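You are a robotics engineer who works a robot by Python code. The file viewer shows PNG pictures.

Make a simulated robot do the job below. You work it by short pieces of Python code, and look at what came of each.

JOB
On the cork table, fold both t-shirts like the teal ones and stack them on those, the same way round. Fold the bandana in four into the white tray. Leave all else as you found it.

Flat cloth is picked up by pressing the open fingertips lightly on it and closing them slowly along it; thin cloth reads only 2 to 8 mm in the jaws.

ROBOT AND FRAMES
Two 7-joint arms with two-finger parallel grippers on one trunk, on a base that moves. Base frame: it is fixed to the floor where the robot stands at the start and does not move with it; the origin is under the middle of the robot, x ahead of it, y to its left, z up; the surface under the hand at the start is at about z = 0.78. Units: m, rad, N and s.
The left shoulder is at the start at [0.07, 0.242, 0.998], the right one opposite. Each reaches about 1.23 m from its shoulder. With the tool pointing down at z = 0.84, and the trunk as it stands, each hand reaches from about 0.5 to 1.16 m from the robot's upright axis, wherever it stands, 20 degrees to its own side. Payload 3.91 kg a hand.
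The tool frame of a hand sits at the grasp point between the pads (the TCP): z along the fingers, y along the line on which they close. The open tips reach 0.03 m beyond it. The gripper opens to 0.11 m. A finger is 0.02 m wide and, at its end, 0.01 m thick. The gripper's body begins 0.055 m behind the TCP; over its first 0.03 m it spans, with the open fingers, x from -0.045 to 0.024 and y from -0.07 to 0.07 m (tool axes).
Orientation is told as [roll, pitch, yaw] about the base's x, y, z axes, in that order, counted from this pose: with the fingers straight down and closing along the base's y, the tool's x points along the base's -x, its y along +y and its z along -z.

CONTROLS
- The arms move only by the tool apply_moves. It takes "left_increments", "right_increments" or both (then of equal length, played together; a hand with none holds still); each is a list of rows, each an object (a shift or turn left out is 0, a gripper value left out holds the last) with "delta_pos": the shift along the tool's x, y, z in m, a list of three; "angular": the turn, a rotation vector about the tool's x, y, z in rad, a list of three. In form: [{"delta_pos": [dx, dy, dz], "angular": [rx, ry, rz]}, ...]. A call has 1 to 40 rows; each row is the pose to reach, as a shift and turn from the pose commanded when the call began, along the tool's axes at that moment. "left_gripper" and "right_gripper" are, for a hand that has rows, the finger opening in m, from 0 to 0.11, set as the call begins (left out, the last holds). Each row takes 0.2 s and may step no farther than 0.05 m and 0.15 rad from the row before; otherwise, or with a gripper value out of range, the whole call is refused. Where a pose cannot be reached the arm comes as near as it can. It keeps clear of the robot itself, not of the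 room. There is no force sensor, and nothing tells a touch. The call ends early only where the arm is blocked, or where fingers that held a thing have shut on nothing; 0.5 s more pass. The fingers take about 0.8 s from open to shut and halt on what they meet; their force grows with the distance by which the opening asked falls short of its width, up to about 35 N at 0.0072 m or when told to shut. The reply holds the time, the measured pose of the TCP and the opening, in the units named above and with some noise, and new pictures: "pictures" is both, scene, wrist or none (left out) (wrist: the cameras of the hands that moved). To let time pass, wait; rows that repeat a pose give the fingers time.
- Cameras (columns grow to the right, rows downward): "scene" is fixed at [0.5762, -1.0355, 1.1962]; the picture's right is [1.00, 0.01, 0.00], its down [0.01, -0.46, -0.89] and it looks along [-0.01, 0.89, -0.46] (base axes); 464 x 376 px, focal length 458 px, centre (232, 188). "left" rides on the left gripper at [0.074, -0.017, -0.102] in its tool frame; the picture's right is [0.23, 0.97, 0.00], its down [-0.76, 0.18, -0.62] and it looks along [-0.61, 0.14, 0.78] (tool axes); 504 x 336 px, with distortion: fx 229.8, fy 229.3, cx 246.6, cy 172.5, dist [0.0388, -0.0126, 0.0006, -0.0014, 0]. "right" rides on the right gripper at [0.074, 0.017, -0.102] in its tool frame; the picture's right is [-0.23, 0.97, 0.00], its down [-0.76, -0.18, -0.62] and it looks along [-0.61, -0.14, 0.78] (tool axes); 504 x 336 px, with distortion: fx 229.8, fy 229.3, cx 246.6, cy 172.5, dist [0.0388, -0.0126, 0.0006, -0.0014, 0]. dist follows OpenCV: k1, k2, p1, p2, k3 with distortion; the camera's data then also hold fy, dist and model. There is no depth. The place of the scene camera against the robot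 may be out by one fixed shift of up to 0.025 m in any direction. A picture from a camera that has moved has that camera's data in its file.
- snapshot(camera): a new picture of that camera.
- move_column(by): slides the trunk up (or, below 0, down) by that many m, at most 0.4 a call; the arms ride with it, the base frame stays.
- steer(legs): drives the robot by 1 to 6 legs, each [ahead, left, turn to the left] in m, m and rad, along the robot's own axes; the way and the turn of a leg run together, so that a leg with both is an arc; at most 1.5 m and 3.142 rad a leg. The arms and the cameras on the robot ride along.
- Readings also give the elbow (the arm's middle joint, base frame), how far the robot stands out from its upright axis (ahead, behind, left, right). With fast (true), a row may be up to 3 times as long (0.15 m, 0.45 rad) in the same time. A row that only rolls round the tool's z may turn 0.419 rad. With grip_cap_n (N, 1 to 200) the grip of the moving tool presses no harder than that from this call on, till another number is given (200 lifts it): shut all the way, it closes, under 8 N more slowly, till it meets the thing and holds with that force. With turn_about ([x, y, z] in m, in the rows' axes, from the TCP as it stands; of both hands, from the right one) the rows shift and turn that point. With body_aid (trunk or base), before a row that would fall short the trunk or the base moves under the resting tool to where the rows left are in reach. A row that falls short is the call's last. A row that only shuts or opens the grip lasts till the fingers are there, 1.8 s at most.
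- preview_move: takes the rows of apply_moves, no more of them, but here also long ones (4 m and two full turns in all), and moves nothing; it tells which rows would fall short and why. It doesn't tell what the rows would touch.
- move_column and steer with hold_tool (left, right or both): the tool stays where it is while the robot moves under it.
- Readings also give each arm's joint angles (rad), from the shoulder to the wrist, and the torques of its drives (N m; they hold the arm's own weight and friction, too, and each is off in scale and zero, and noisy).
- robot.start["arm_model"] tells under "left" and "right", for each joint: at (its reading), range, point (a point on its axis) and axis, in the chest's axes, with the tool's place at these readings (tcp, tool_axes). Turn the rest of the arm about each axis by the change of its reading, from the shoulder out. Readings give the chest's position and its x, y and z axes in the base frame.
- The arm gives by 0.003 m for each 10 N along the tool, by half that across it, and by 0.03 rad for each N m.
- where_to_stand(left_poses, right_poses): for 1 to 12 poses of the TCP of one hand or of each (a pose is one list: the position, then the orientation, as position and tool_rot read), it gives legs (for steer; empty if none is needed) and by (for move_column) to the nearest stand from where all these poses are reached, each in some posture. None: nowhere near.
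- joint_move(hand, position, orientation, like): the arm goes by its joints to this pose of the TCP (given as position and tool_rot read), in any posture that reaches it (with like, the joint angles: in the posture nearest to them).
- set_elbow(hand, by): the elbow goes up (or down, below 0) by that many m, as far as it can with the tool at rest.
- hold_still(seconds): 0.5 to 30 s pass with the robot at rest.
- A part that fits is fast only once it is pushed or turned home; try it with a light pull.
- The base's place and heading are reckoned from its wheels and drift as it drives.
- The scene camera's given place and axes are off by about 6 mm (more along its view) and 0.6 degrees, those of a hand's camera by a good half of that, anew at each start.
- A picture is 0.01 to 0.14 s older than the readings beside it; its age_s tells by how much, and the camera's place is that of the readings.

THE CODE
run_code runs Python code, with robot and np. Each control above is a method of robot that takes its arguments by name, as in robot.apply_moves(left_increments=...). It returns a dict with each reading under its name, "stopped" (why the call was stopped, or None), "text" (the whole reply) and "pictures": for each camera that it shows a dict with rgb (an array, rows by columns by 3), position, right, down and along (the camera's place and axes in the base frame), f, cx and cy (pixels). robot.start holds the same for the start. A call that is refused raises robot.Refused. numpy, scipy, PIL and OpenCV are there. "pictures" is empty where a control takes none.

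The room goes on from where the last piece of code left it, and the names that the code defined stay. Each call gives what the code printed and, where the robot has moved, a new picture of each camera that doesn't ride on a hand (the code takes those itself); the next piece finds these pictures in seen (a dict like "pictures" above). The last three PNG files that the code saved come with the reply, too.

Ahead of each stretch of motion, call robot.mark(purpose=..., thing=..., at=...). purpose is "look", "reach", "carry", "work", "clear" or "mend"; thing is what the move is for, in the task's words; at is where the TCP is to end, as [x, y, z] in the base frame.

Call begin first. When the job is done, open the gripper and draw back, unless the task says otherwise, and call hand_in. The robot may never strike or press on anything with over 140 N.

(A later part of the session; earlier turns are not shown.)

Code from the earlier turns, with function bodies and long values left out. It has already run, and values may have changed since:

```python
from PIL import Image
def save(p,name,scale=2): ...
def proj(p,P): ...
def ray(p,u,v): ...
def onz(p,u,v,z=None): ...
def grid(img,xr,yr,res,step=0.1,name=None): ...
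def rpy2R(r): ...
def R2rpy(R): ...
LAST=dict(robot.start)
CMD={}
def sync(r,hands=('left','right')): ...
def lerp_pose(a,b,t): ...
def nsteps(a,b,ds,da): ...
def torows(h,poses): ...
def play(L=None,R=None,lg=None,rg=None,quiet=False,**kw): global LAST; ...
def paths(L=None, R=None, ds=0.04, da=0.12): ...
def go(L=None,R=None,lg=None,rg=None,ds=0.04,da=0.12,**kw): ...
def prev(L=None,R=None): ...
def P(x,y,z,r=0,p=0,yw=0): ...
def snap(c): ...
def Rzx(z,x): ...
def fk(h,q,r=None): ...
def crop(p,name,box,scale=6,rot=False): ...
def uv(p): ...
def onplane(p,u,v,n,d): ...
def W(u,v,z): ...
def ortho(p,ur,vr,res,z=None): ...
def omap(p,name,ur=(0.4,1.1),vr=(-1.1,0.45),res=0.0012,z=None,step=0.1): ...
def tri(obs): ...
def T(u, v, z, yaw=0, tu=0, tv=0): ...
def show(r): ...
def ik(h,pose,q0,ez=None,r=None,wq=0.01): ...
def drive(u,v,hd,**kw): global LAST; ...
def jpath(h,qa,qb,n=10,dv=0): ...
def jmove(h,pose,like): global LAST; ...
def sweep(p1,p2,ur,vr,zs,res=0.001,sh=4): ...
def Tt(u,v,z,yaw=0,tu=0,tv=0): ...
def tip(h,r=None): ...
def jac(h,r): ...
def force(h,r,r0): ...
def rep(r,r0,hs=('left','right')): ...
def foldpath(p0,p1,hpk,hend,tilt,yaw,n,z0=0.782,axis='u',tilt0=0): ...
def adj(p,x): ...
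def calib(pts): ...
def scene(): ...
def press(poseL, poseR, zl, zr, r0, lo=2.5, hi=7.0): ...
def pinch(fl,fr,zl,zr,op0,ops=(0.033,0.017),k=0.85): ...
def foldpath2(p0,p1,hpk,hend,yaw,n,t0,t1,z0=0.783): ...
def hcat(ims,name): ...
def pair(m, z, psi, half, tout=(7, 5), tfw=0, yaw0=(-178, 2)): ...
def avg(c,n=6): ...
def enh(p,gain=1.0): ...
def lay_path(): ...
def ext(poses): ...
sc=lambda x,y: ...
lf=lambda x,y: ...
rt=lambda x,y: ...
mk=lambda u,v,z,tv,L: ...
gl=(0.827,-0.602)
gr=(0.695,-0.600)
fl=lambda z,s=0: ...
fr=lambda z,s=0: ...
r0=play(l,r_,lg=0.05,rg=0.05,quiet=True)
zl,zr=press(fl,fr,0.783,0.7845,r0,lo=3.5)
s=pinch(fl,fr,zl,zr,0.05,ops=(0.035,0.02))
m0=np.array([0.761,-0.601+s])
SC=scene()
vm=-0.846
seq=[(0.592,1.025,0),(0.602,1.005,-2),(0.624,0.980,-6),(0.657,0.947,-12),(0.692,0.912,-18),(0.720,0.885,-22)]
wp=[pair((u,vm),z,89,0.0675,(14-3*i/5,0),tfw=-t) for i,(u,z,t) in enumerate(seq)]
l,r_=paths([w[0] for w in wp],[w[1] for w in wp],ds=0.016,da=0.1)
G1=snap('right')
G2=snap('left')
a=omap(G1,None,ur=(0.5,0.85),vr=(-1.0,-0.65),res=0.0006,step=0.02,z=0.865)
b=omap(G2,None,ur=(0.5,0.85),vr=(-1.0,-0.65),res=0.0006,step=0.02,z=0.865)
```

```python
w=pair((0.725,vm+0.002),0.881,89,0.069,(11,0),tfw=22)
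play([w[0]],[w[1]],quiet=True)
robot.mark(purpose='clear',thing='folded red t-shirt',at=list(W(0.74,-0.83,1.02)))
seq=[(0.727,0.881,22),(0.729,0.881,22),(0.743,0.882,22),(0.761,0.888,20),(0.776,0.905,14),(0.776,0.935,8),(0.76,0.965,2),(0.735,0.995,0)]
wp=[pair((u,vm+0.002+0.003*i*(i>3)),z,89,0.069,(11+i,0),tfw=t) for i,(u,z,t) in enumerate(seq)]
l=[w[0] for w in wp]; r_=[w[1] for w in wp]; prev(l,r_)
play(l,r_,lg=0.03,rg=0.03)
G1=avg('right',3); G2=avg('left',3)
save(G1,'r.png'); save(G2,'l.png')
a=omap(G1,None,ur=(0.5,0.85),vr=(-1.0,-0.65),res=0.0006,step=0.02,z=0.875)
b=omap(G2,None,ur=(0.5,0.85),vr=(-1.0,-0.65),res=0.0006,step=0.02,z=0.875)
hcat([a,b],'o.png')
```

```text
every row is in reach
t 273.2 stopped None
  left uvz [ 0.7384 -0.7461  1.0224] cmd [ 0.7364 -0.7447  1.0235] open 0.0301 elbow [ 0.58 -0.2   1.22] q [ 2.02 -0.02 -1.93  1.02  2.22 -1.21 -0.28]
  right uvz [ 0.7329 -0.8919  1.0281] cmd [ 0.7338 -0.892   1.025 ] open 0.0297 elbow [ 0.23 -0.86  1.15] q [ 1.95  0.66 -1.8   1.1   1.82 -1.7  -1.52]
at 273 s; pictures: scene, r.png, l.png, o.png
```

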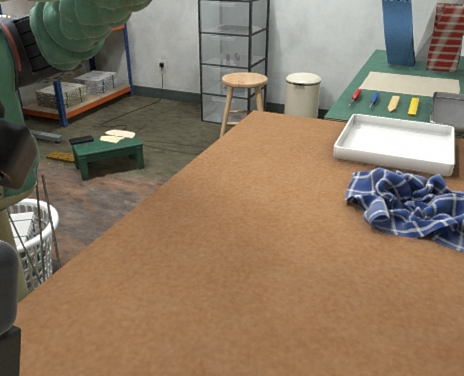

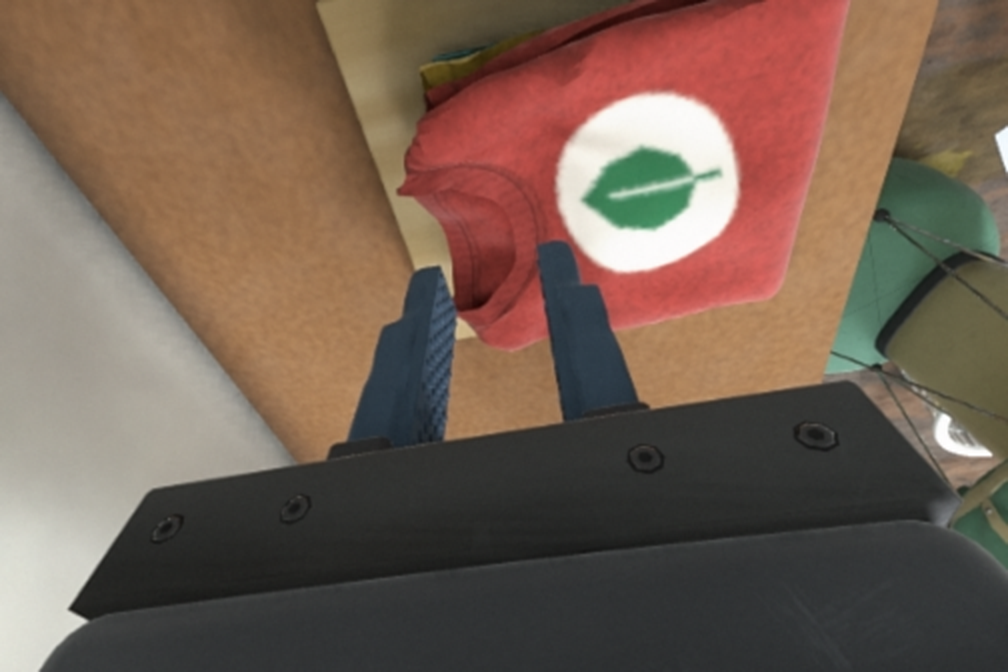

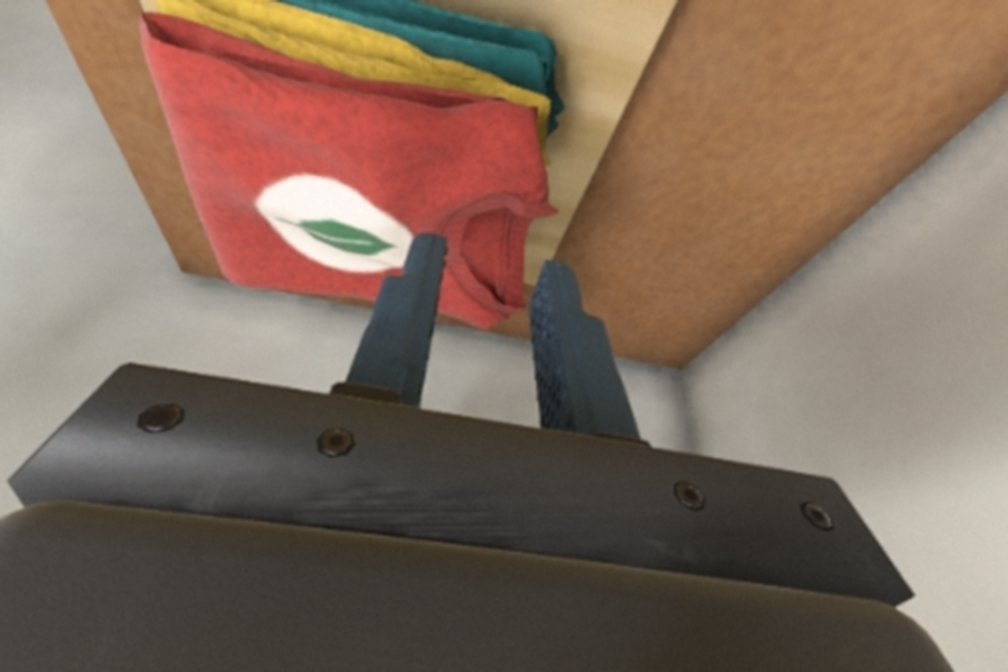

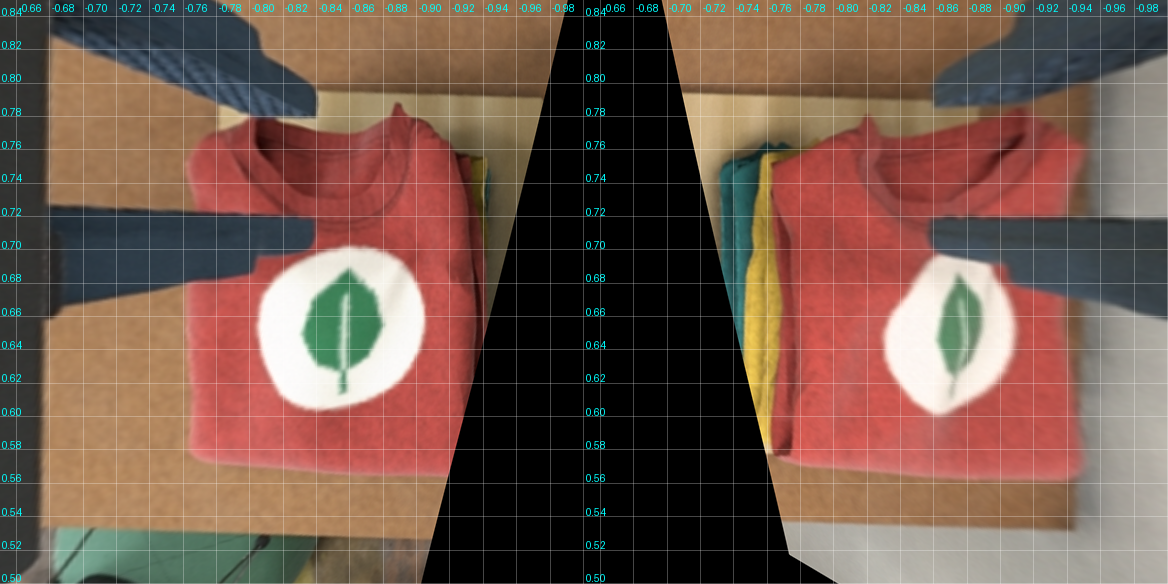

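```python
Lw=[Tt(0.76,-0.62,1.0,-98,0,-8),Tt(0.84,-0.33,0.99,-115)]
Rw=[Tt(0.72,-0.82,1.0,83),Tt(0.70,-0.68,0.99,65)]
l,r_=paths(Lw,Rw,ds=0.048); prev(l,r_)
robot.mark(purpose='reach',thing='bandana',at=list(W(0.85,0.2,1.02)))
play(l,r_,lg=0.06,rg=0.06)
r=drive(0.0,-0.04,2.5)
SC=avg('scene',4); G1=avg('right',4); G2=avg('left',4)
save(G1,'r.png'); save(G2,'l.png')
a=omap(enh(G1),None,ur=(0.76,1.08),vr=(-0.16,0.18),res=0.0005,step=0.04,z=0.79)
b=omap(enh(G2),None,ur=(0.76,1.08),vr=(-0.16,0.18),res=0.0005,step=0.04,z=0.79)
hcat([b,a],'o.png')
```

```text
every row is in reach
t 276.4 stopped None
  left uvz [ 0.8417 -0.3305  1.02  ] cmd [ 0.84 -0.33  1.02] open 0.0602 elbow [0.61 0.12 1.25] q [ 2.17  0.57 -2.07  1.51  2.06 -1.47 -0.83]
  right uvz [ 0.7006 -0.6796  1.0206] cmd [ 0.7  -0.68  1.02] open 0.0598 elbow [ 0.23 -0.86  1.18] q [ 2.    0.65 -1.8   1.51  1.9  -1.63 -0.7 ]
leg [-0.0025945025668223437, 0.13106462046491116, 0.4343874421210774]
t 278.5 stopped None
  left uvz [0.8472 0.1799 1.0203] cmd [0.8472 0.1799 1.0203] open 0.0602 elbow [0.44 0.49 1.25] q [ 2.17  0.58 -2.07  1.51  2.06 -1.47 -0.83]
  right uvz [ 0.867  -0.1965  1.0209] cmd [ 0.867  -0.1965  1.0209] open 0.0598 elbow [ 0.51 -0.56  1.18] q [ 2.    0.65 -1.8   1.51  1.9  -1.63 -0.7 ]
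base [ 0.004 -0.042  0.   ] 2.5923927606828343 [0.92, 0.27, 0.61, 0.63]
at 278 s; pictures: scene, r.png, l.png, o.png
```

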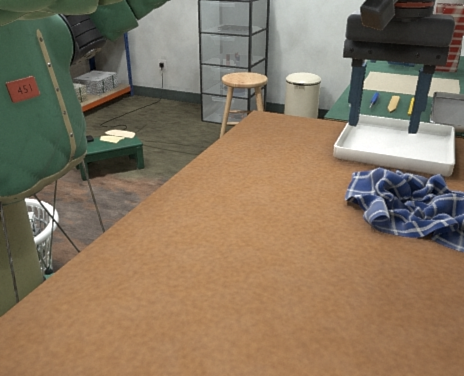

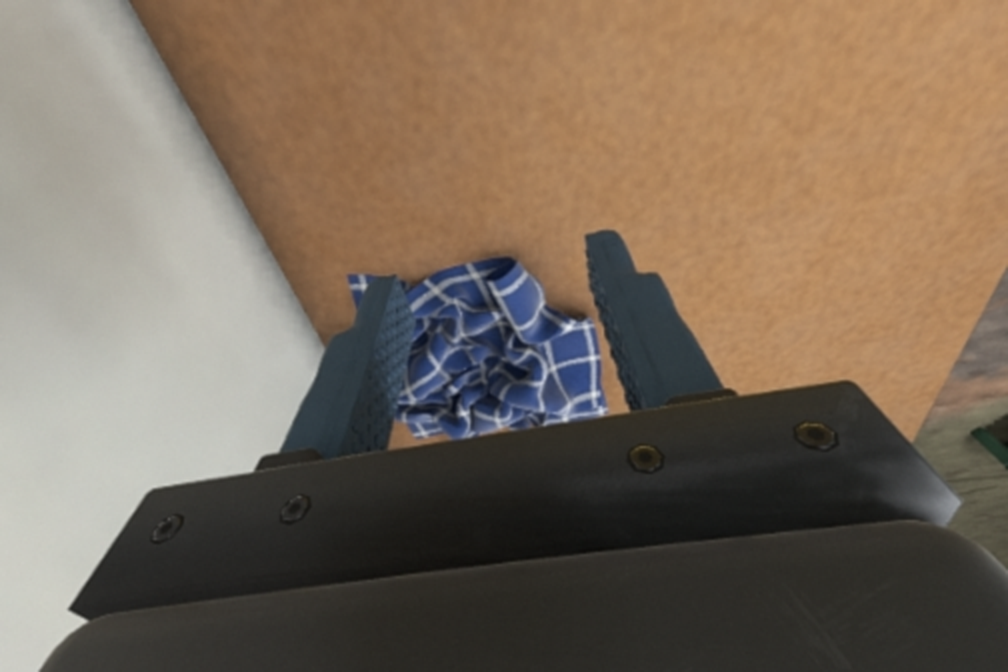

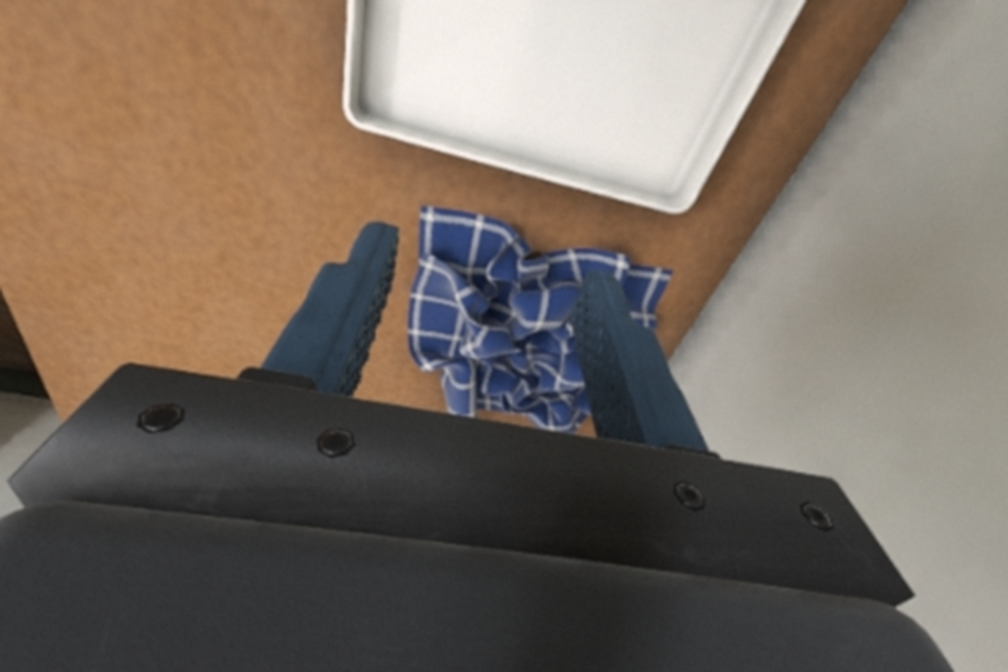

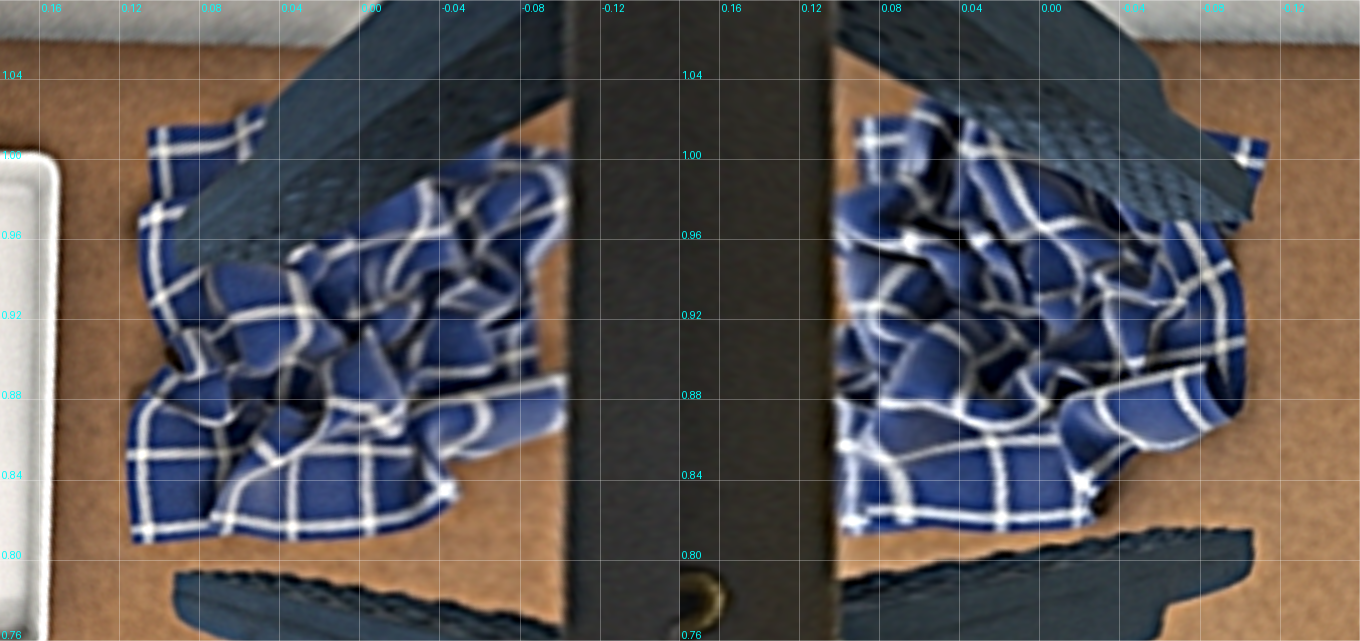

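```python
Lw=[Tt(0.92,0.125,0.93,-35,8,-2),Tt(0.985,0.088,0.86,0,11,-2)]
Rw=[Tt(0.92,-0.135,0.93,35,8,2),Tt(0.98,-0.098,0.86,0,11,2)]
l,r_=paths(Lw,Rw,ds=0.035,da=0.14); print(ext(l),ext(r_)); prev(l,r_)
robot.mark(purpose='reach',thing='bandana far corners',at=list(W(1.0,0.085,0.812)))
play(l,r_,lg=0.035,rg=0.035)
G1=avg('right',3); G2=avg('left',3)
save(G1,'r.png'); save(G2,'l.png')
a=omap(enh(G1),None,ur=(0.9,1.08),vr=(-0.18,0.0),res=0.0003,step=0.02,z=0.783)
b=omap(enh(G2),None,ur=(0.9,1.08),vr=(0.0,0.18),res=0.0003,step=0.02,z=0.783)
hcat([b,a],'o.png')
```

```text
umax 1.020 vmin 0.013 zmin 0.935 ztop(shelf) 1.264 umax 1.015 vmin -0.318 zmin 0.935 ztop(shelf) 1.264
every row is in reach
t 281.3 stopped None
  left uvz [0.9796 0.0887 0.8892] cmd [0.9793 0.089  0.8894] open 0.035 elbow [0.53 0.38 1.19] q [ 2.    0.34 -2.15  1.27  1.98 -1.14  0.73]
  right uvz [ 0.9746 -0.1     0.8889] cmd [ 0.9743 -0.099   0.8894] open 0.0347 elbow [ 0.57 -0.46  1.15] q [ 1.91  0.44 -1.96  1.33  1.78 -1.26  0.88]
at 281 s; pictures: scene, r.png, l.png, o.png
```

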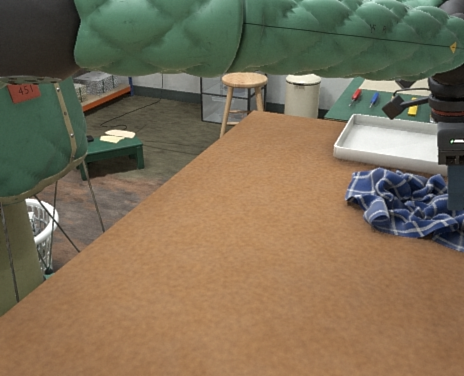

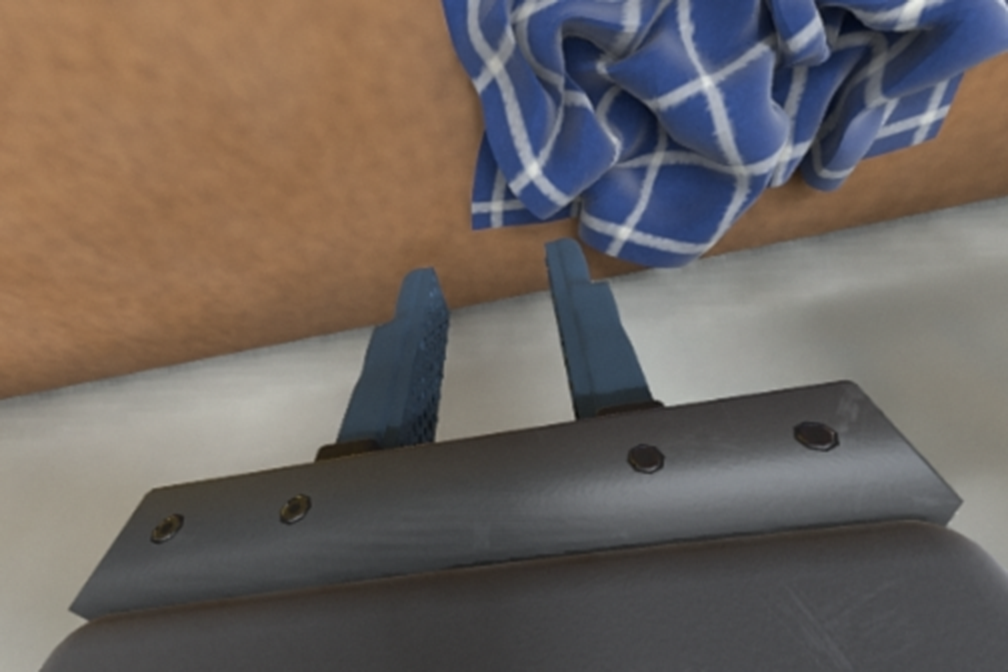

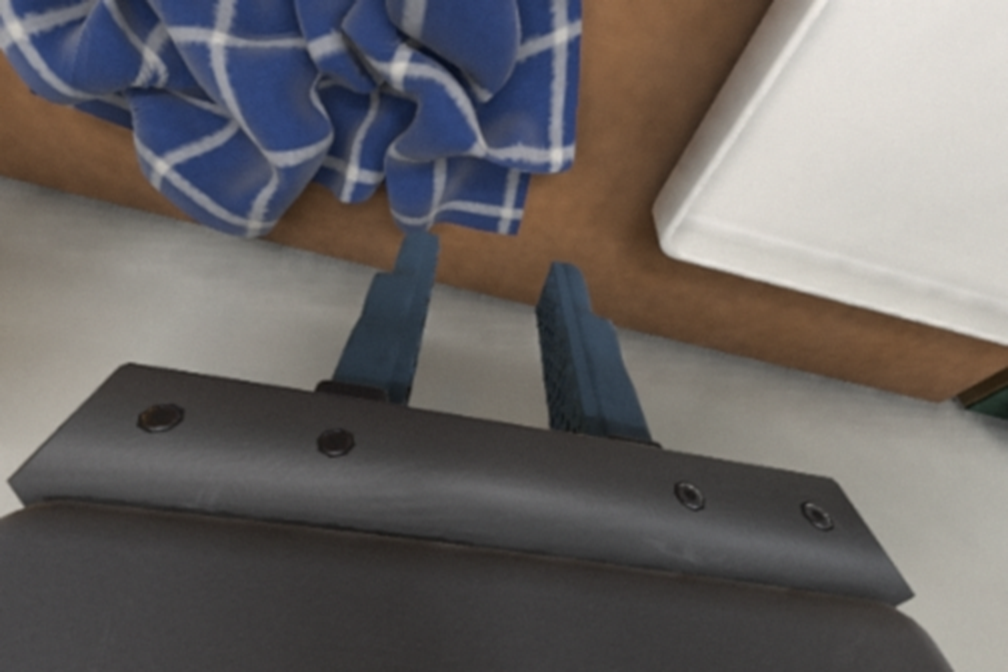

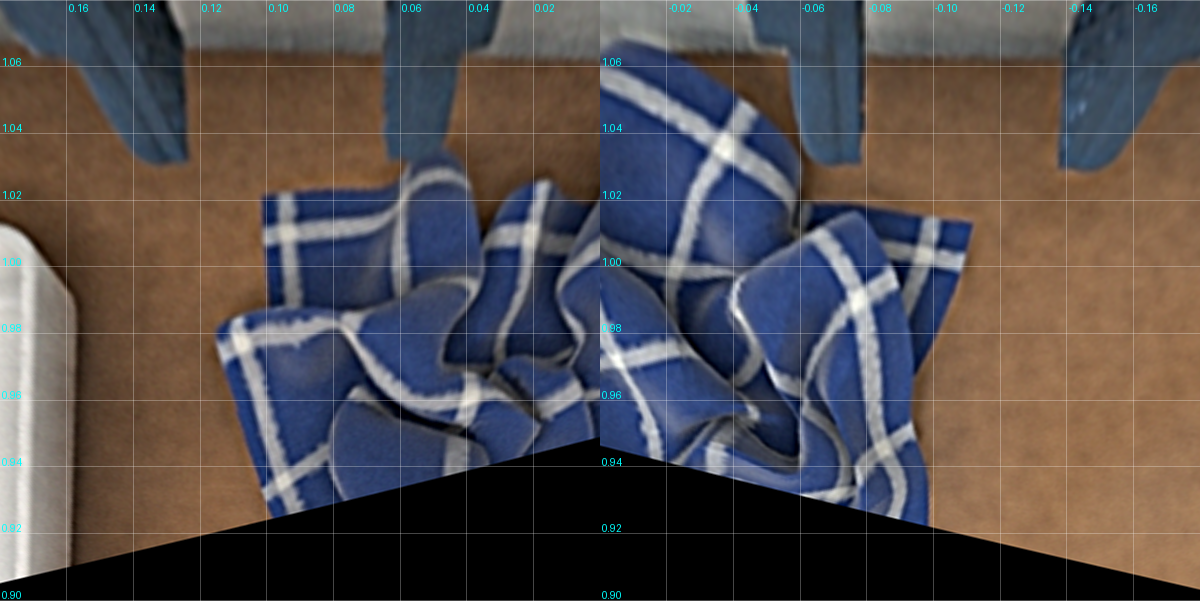

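```python
gl=(1.009,0.081); gr=(1.005,-0.0925)
fl=lambda z,s=0,du=0,t=11: Tt(gl[0]+du,gl[1]-s,z,0,t,-1)
fr=lambda z,s=0,du=0,t=11: Tt(gr[0]+du,gr[1]+s,z,0,t,1)
l,r_=paths([fl(0.825,0,0.006,14),fl(0.797,0,0.006,14),fl(0.791,0,0,12)],[fr(0.825,0,0.016,16),fr(0.793,0,0.016,16),fr(0.790,0,0,12)],ds=[0.025,0.015,0.008])
print(ext(l),ext(r_)); prev(l,r_)
r0=play(l,r_,lg=0.032,rg=0.03,quiet=True)
zl,zr=press(fl,fr,0.7825,0.783,r0,lo=3)
G1=snap('right'); G2=snap('left')
crop(G1,'r.png',(150,60,360,200),5); crop(G2,'l.png',(150,60,360,200),5)
```

```text
umax 1.045 vmin 0.004 zmin 0.867 ztop(shelf) 1.125 umax 1.048 vmin -0.178 zmin 0.865 ztop(shelf) 1.125
every row is in reach
left tip [1.0093 0.081  0.7833] lag [ 0.3 -0.   0.8] F [-2.4  0.9  3.5] open 0.0322 [49.3 -0.9  9.9 -7.2]
right tip [ 1.0055 -0.092   0.7838] lag [0.5 0.5 0.8] F [ 0.6 -0.6  3.2] open 0.0297 [55.1 -1.4 14.8 -5.6]
at 285 s; pictures: scene, r.png, l.png
```

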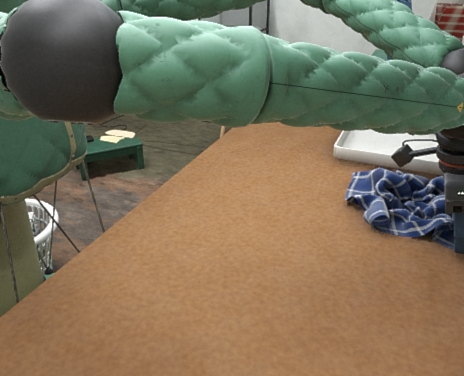

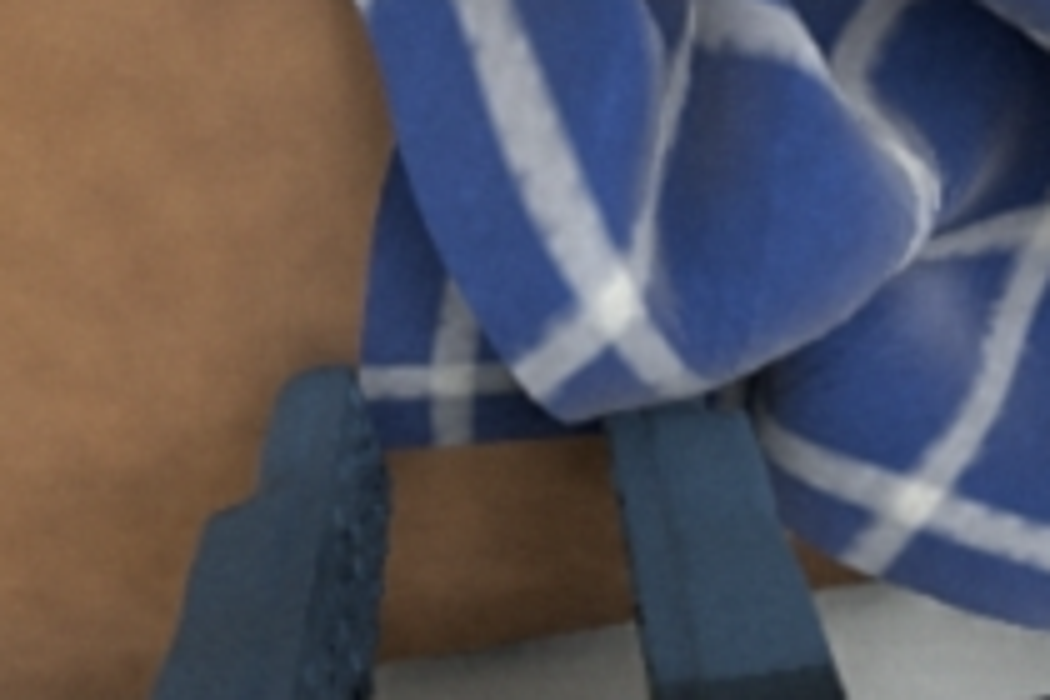

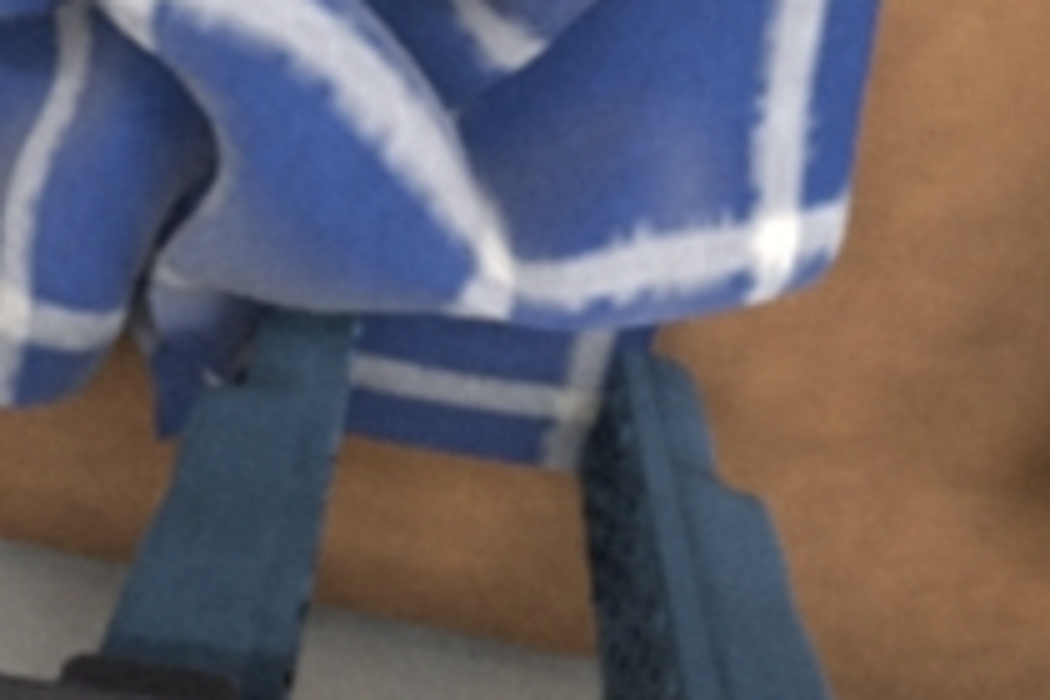

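```python
zl-=0.0003; zr-=0.0003
go([fl(zl,0.001)],[fr(zr,0.001)],lg=0.022,rg=0.021,quiet=True)
go([fl(zl,0.002)],[fr(zr,0.002)],lg=0.013,rg=0.013,quiet=True)
r=play([fl(zl,0.002)]*2,[fr(zr,0.002)]*2,lg=0,rg=0,quiet=True); print(r['left_opening'],r['right_opening'])
G1=snap('right'); G2=snap('left')
a=Image.fromarray(G1['rgb']).crop((170,60,330,200)).resize((640,560),Image.BICUBIC); b=Image.fromarray(G2['rgb']).crop((170,60,330,200)).resize((640,560),Image.BICUBIC); hcat([b,a],'c.png')
robot.mark(purpose='work',thing='bandana: lift and open out',at=list(W(0.42,0.0,1.15)))
if min(r['left_opening'],r['right_opening'])>0.0008:
    go([Tt(1.0,0.082,0.81,0,14,-1),Tt(0.97,0.095,0.88,0,16,-2)],[Tt(0.997,-0.094,0.81,0,14,1),Tt(0.97,-0.11,0.88,0,16,2)],ds=[0.015,0.025])
G1=snap('right'); G2=snap('left'); save(G1,'r.png'); save(G2,'l.png')
```

```text
0.0 0.0018
at 288 s; pictures: scene, c.png, r.png, l.png
```

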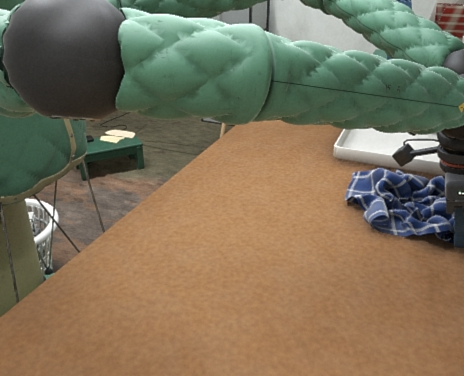

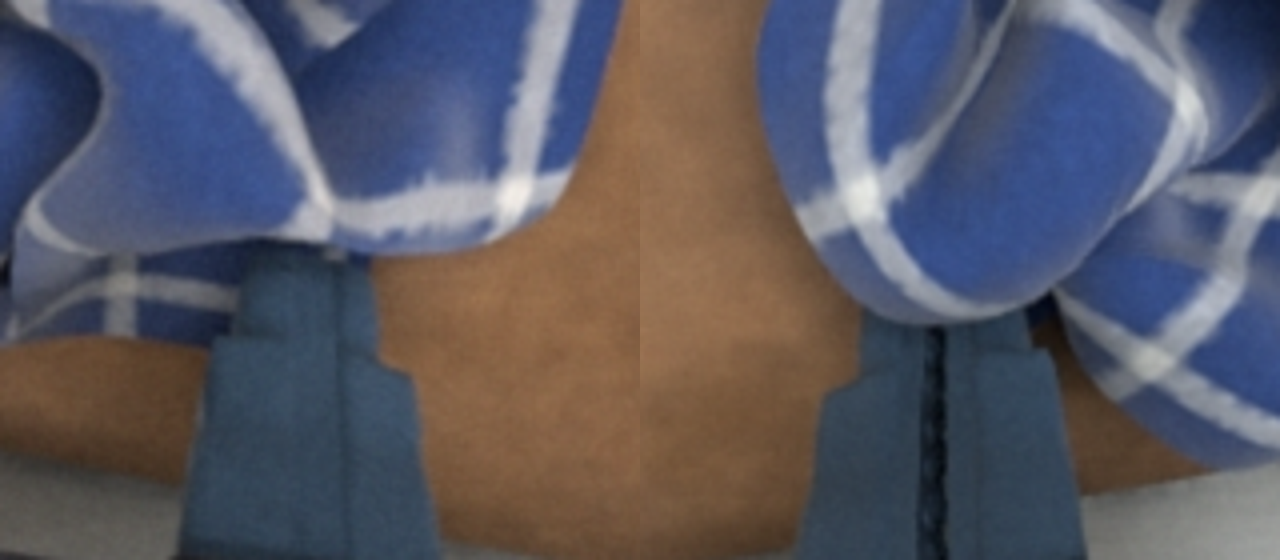

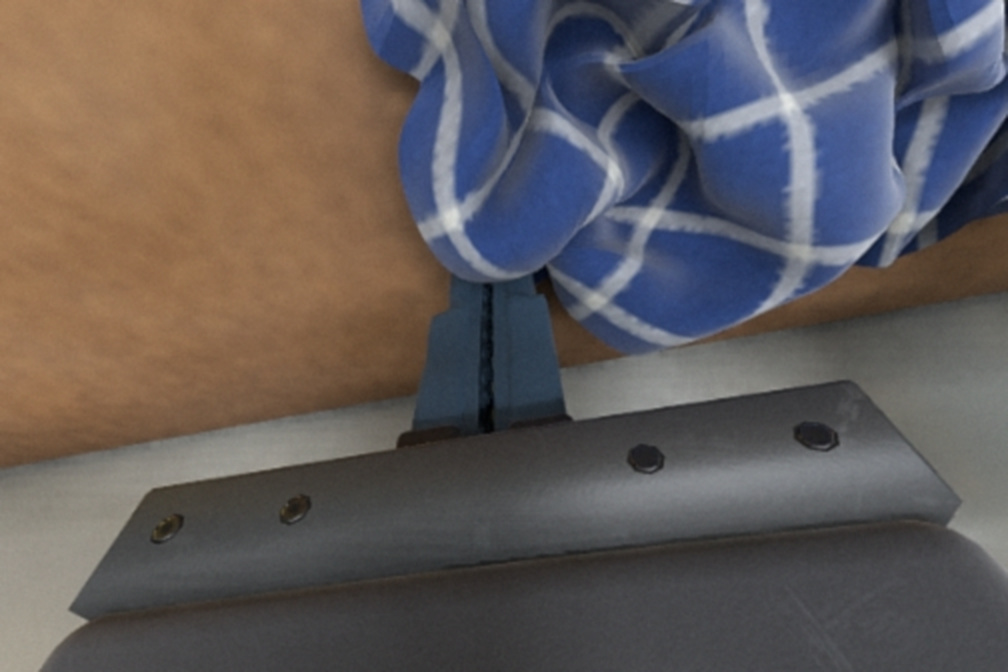

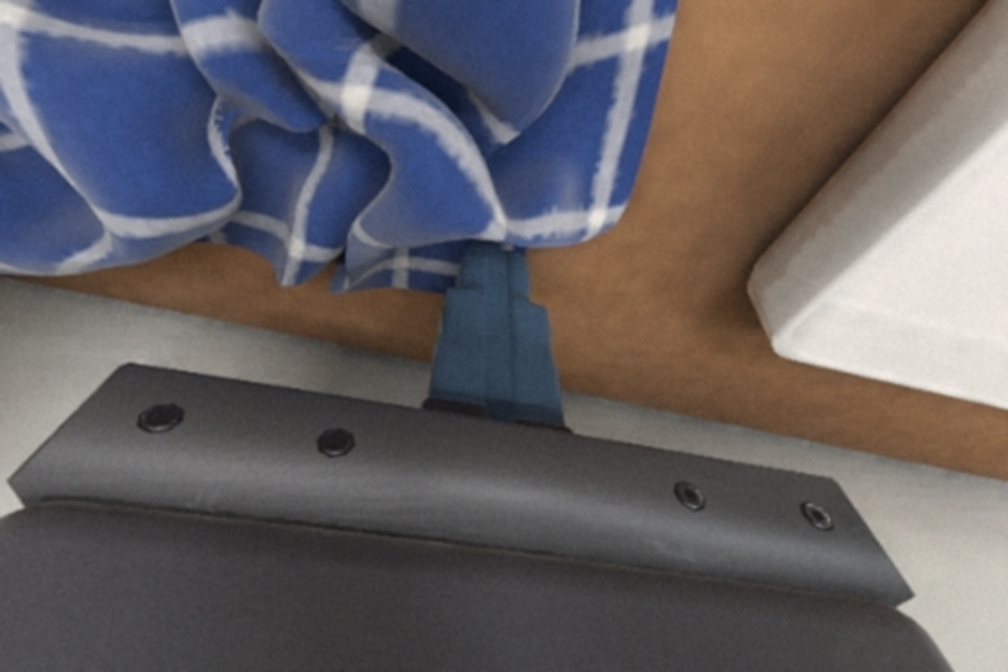

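```python
robot.mark(purpose='mend',thing='bandana far-left corner',at=list(W(1.009,0.075,0.812)))
go(L=[Tt(1.012,0.079,0.80,0,12,0)],ds=0.01,quiet=True)
play(L=[Tt(1.012,0.078,0.805,0,12,0)]*2,lg=0.034)
G2=snap('left'); crop(G2,'l.png',(150,60,360,200),5)
omap(enh(G2),'o.png',ur=(0.95,1.08),vr=(0.0,0.14),res=0.0002,step=0.01,z=0.783)
```

```text
t 289.1 stopped None
  left uvz [1.0069 0.0783 0.8339] cmd [1.0058 0.078  0.8343] open 0.0339 elbow [0.55 0.35 1.16] q [ 1.92  0.28 -2.17  1.18  1.95 -1.1   0.72]
  right uvz [ 0.9999 -0.0904  0.813 ] cmd [ 0.9993 -0.091   0.8121] open 0.0018 elbow [ 0.59 -0.43  1.11] q [ 1.82  0.39 -1.99  1.24  1.76 -1.2   0.86]
at 289 s; pictures: scene, l.png, o.png
```

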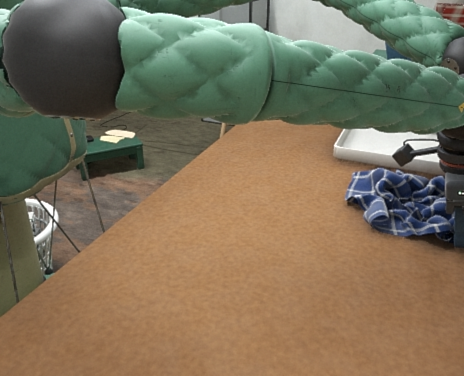

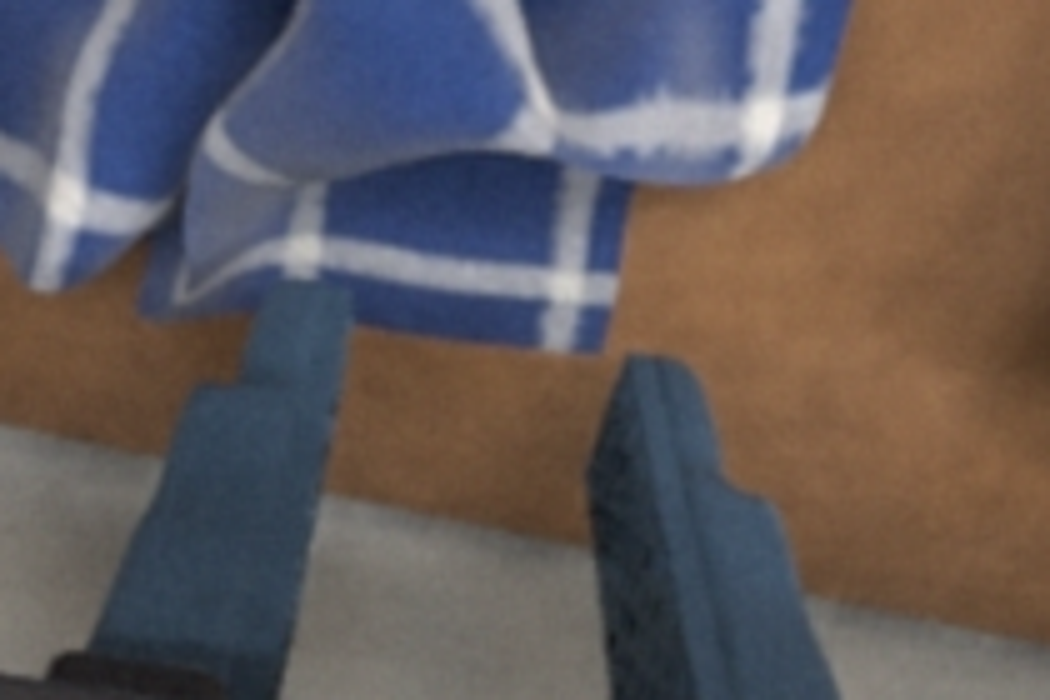

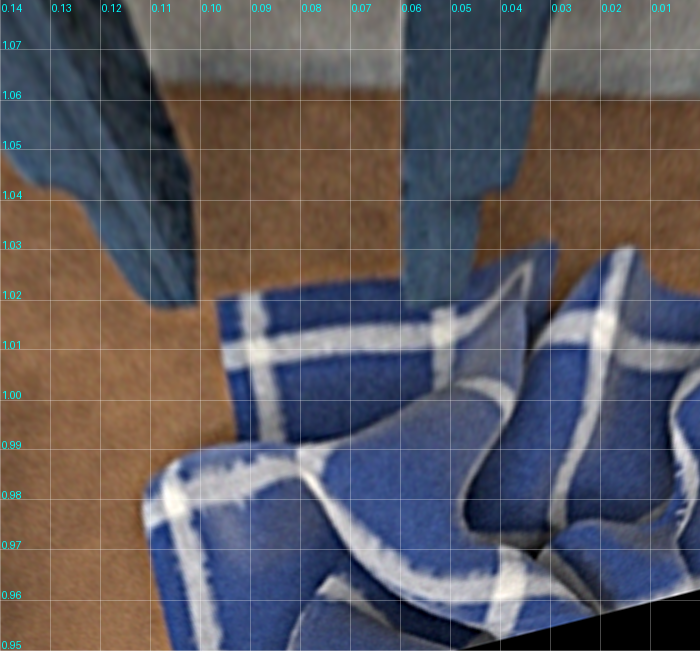

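```python
def level(h):
    R=rpy2R(LAST[h+'_tool_rot']); return np.degrees(R[2,1]), np.degrees(CMD[h][1][2,1])
print(level('left'),level('right'))
gl=(1.0105,0.0735)
fl=lambda z,s=0,t=9: Tt(gl[0],gl[1]-s,z,0,t,0)
l,_=paths(L=[fl(0.789)],ds=0.008); print(ext([fl(0.783)]))
r0=play(L=l,lg=0.032,quiet=True)
zl,_=press(fl,None,0.7812,0,r0,lo=5,hi=8); print(level('left'))
go(L=[fl(zl)],lg=0.022,quiet=True)
G2=snap('left'); crop(G2,'l1.png',(170,80,330,180),5)
go(L=[fl(zl)],lg=0.013,quiet=True)
G2=snap('left'); crop(G2,'l2.png',(170,80,330,180),5)
r=play(L=[fl(zl)]*2,lg=0,quiet=True); print(r['left_opening'],r['right_opening'])
G2=snap('left'); crop(G2,'l3.png',(170,80,330,180),5)
```

```text
(np.float64(-0.16818220563229352), np.float64(-7.451077933758717e-16)) (np.float64(1.3502231251375107), np.float64(0.9938176115585553))
umax 1.049 vmin -0.004 zmin 0.862 ztop(shelf) 1.062
left tip [1.0113 0.0734 0.7826] lag [ 0.8 -0.1  1.4] F [-2.   0.2  5.3] open 0.0311 [48.7  0.4  8.8 -6.6]
(np.float64(0.0), np.float64(2.579217920977221e-16))
0.0018 0.0018
at 297 s; pictures: scene, l1.png, l2.png, l3.png
```

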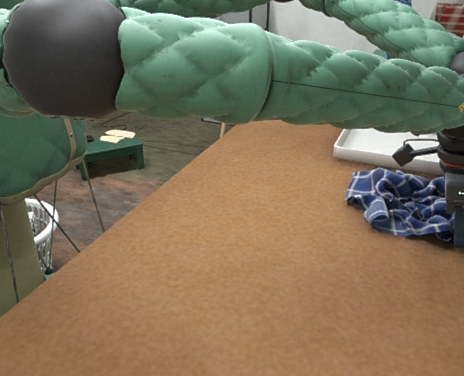

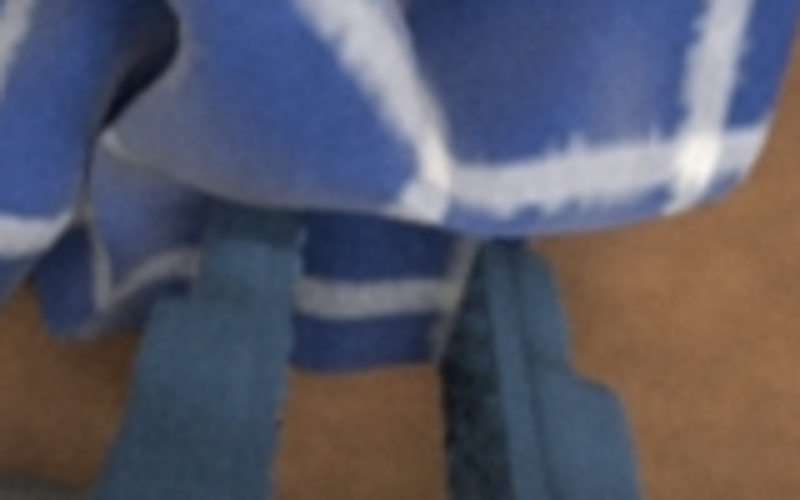

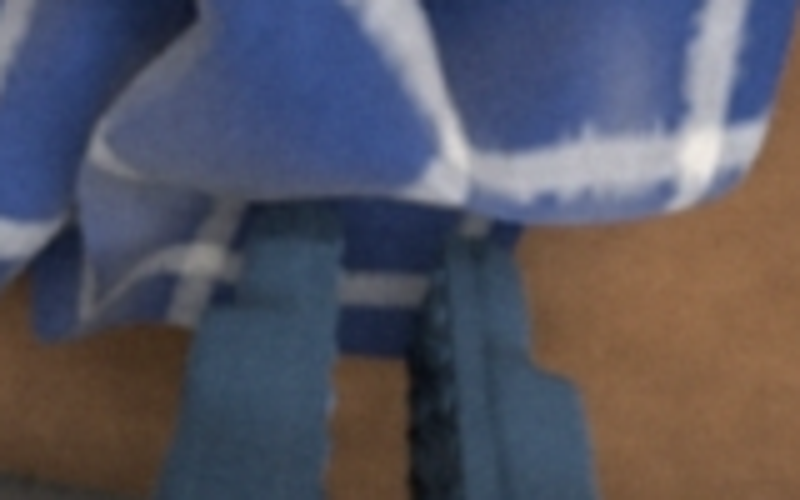

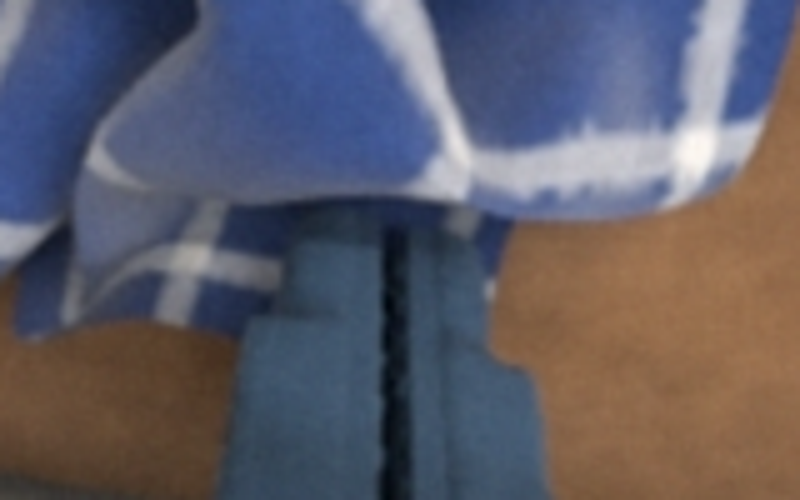

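```python
robot.mark(purpose='work',thing='bandana: lift and open out',at=list(W(0.42,0.0,1.15)))
go([Tt(1.003,0.075,0.81,0,13,-1),Tt(0.97,0.085,0.88,0,16,-2)],[Tt(0.997,-0.094,0.81,0,14,1),Tt(0.97,-0.115,0.88,0,16,2)],ds=[0.012,0.022])
G1=snap('right'); G2=snap('left'); save(G1,'r.png'); save(G2,'l.png')
```

```text
t 299.2 stopped None
  left uvz [0.9617 0.086  0.9086] cmd [0.9617 0.086  0.9088] open 0.0 elbow [0.51 0.4  1.22] q [ 2.05  0.38 -2.17  1.37  1.91 -1.07  0.82]
  right uvz [ 0.9622 -0.1168  0.9082] cmd [ 0.9617 -0.116   0.9088] open 0.0018 elbow [ 0.56 -0.48  1.16] q [ 1.95  0.49 -1.97  1.42  1.72 -1.22  0.93]
at 299 s; pictures: scene, r.png, l.png
```

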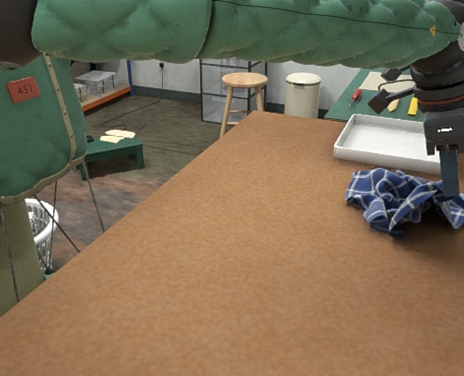

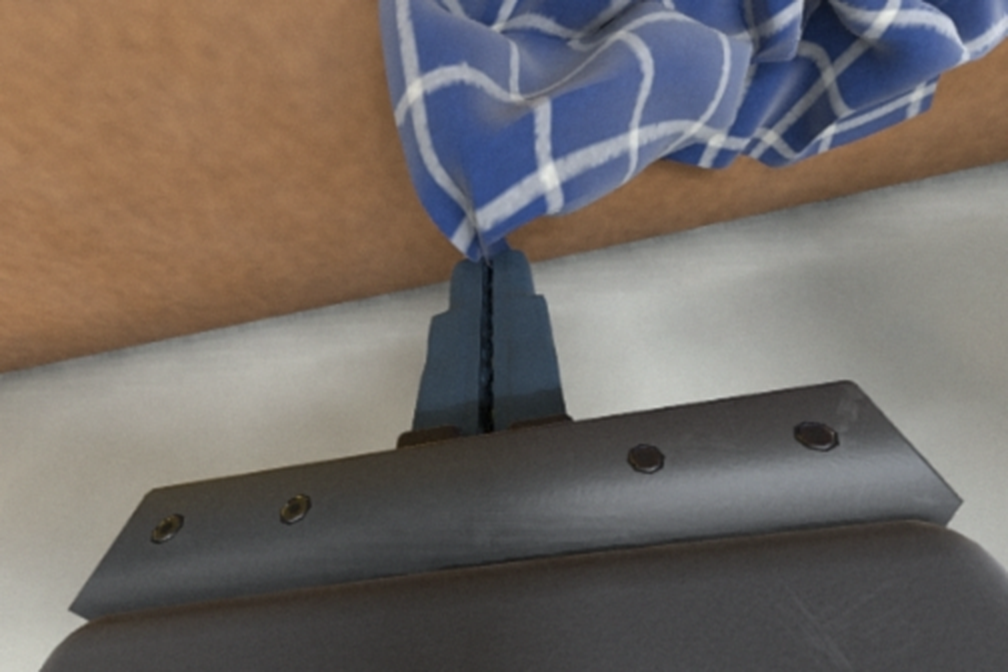

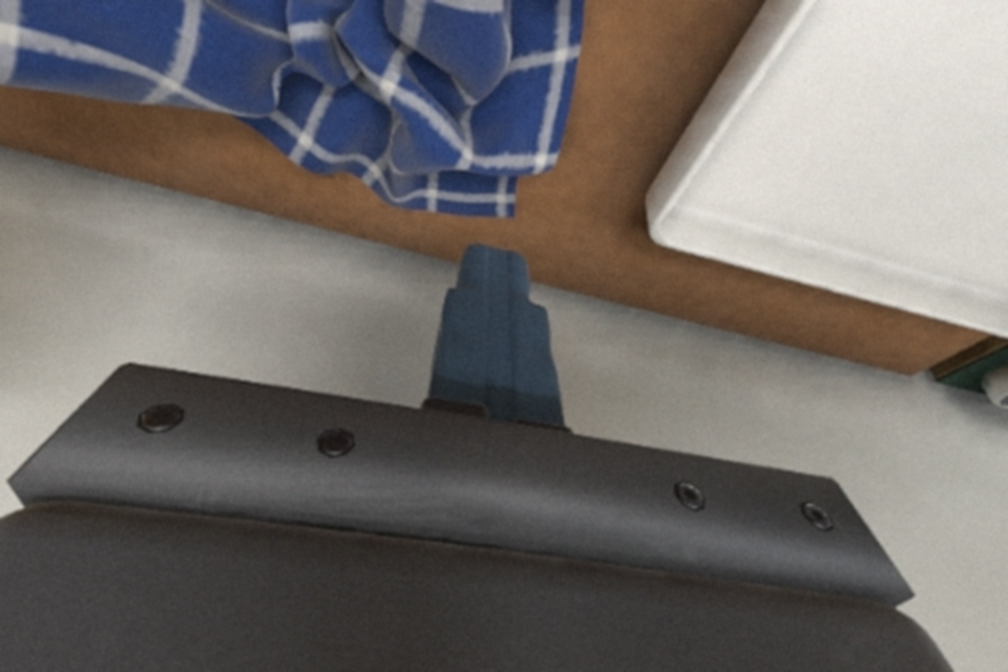

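```python
omap(enh(G2),'o.png',ur=(0.95,1.08),vr=(0.0,0.14),res=0.0002,step=0.01,z=0.783)
c=uv(onz(G2,514/2,217/2,0.783)); print(c)
gl=(1.007,c[1]+0.004-0.02)
fl=lambda z,s=0,t=5,du=0: Tt(gl[0]+du,gl[1]-s,z,0,t,-1.2)
l,_=paths(L=[fl(0.82,0,11,0.006),fl(0.797,0,10,0.006),fl(0.789,0,6)],ds=[0.03,0.015,0.008]); print(ext(l),ext([fl(0.783)]))
robot.mark(purpose='mend',thing='bandana far-left corner',at=list(fl(0.782)[0]))
r0=play(L=l,lg=0.04,quiet=True)
zl,_=press(fl,None,0.7805,0,r0,lo=4,hi=8); print(level('left'))
G2=snap('left'); crop(G2,'l1.png',(170,80,330,180),5)
go(L=[fl(zl,0.006)],lg=0.027,quiet=True)
G2=snap('left'); crop(G2,'l2.png',(170,80,330,180),5)
```

```text
[1.02102116 0.09850903 0.783     ]
umax 1.050 vmin 0.006 zmin 0.869 ztop(shelf) 1.135 umax 1.051 vmin 0.006 zmin 0.863 ztop(shelf) 1.064
left tip [1.0077 0.0829 0.7813] lag [0.7 0.4 0.8] F [ 1.1 -0.7  0.5] open 0.0399 [52.2  0.2 10.  -7. ]
left tip [1.0076 0.0828 0.7812] lag [0.6 0.3 2.7] F [-0.8  0.3  5. ] open 0.0399 [48.4 -0.7  8.6 -6.2]
(np.float64(-1.3122346275864432), np.float64(-1.1983898316425714))
at 304 s; pictures: scene, o.png, l1.png, l2.png
```

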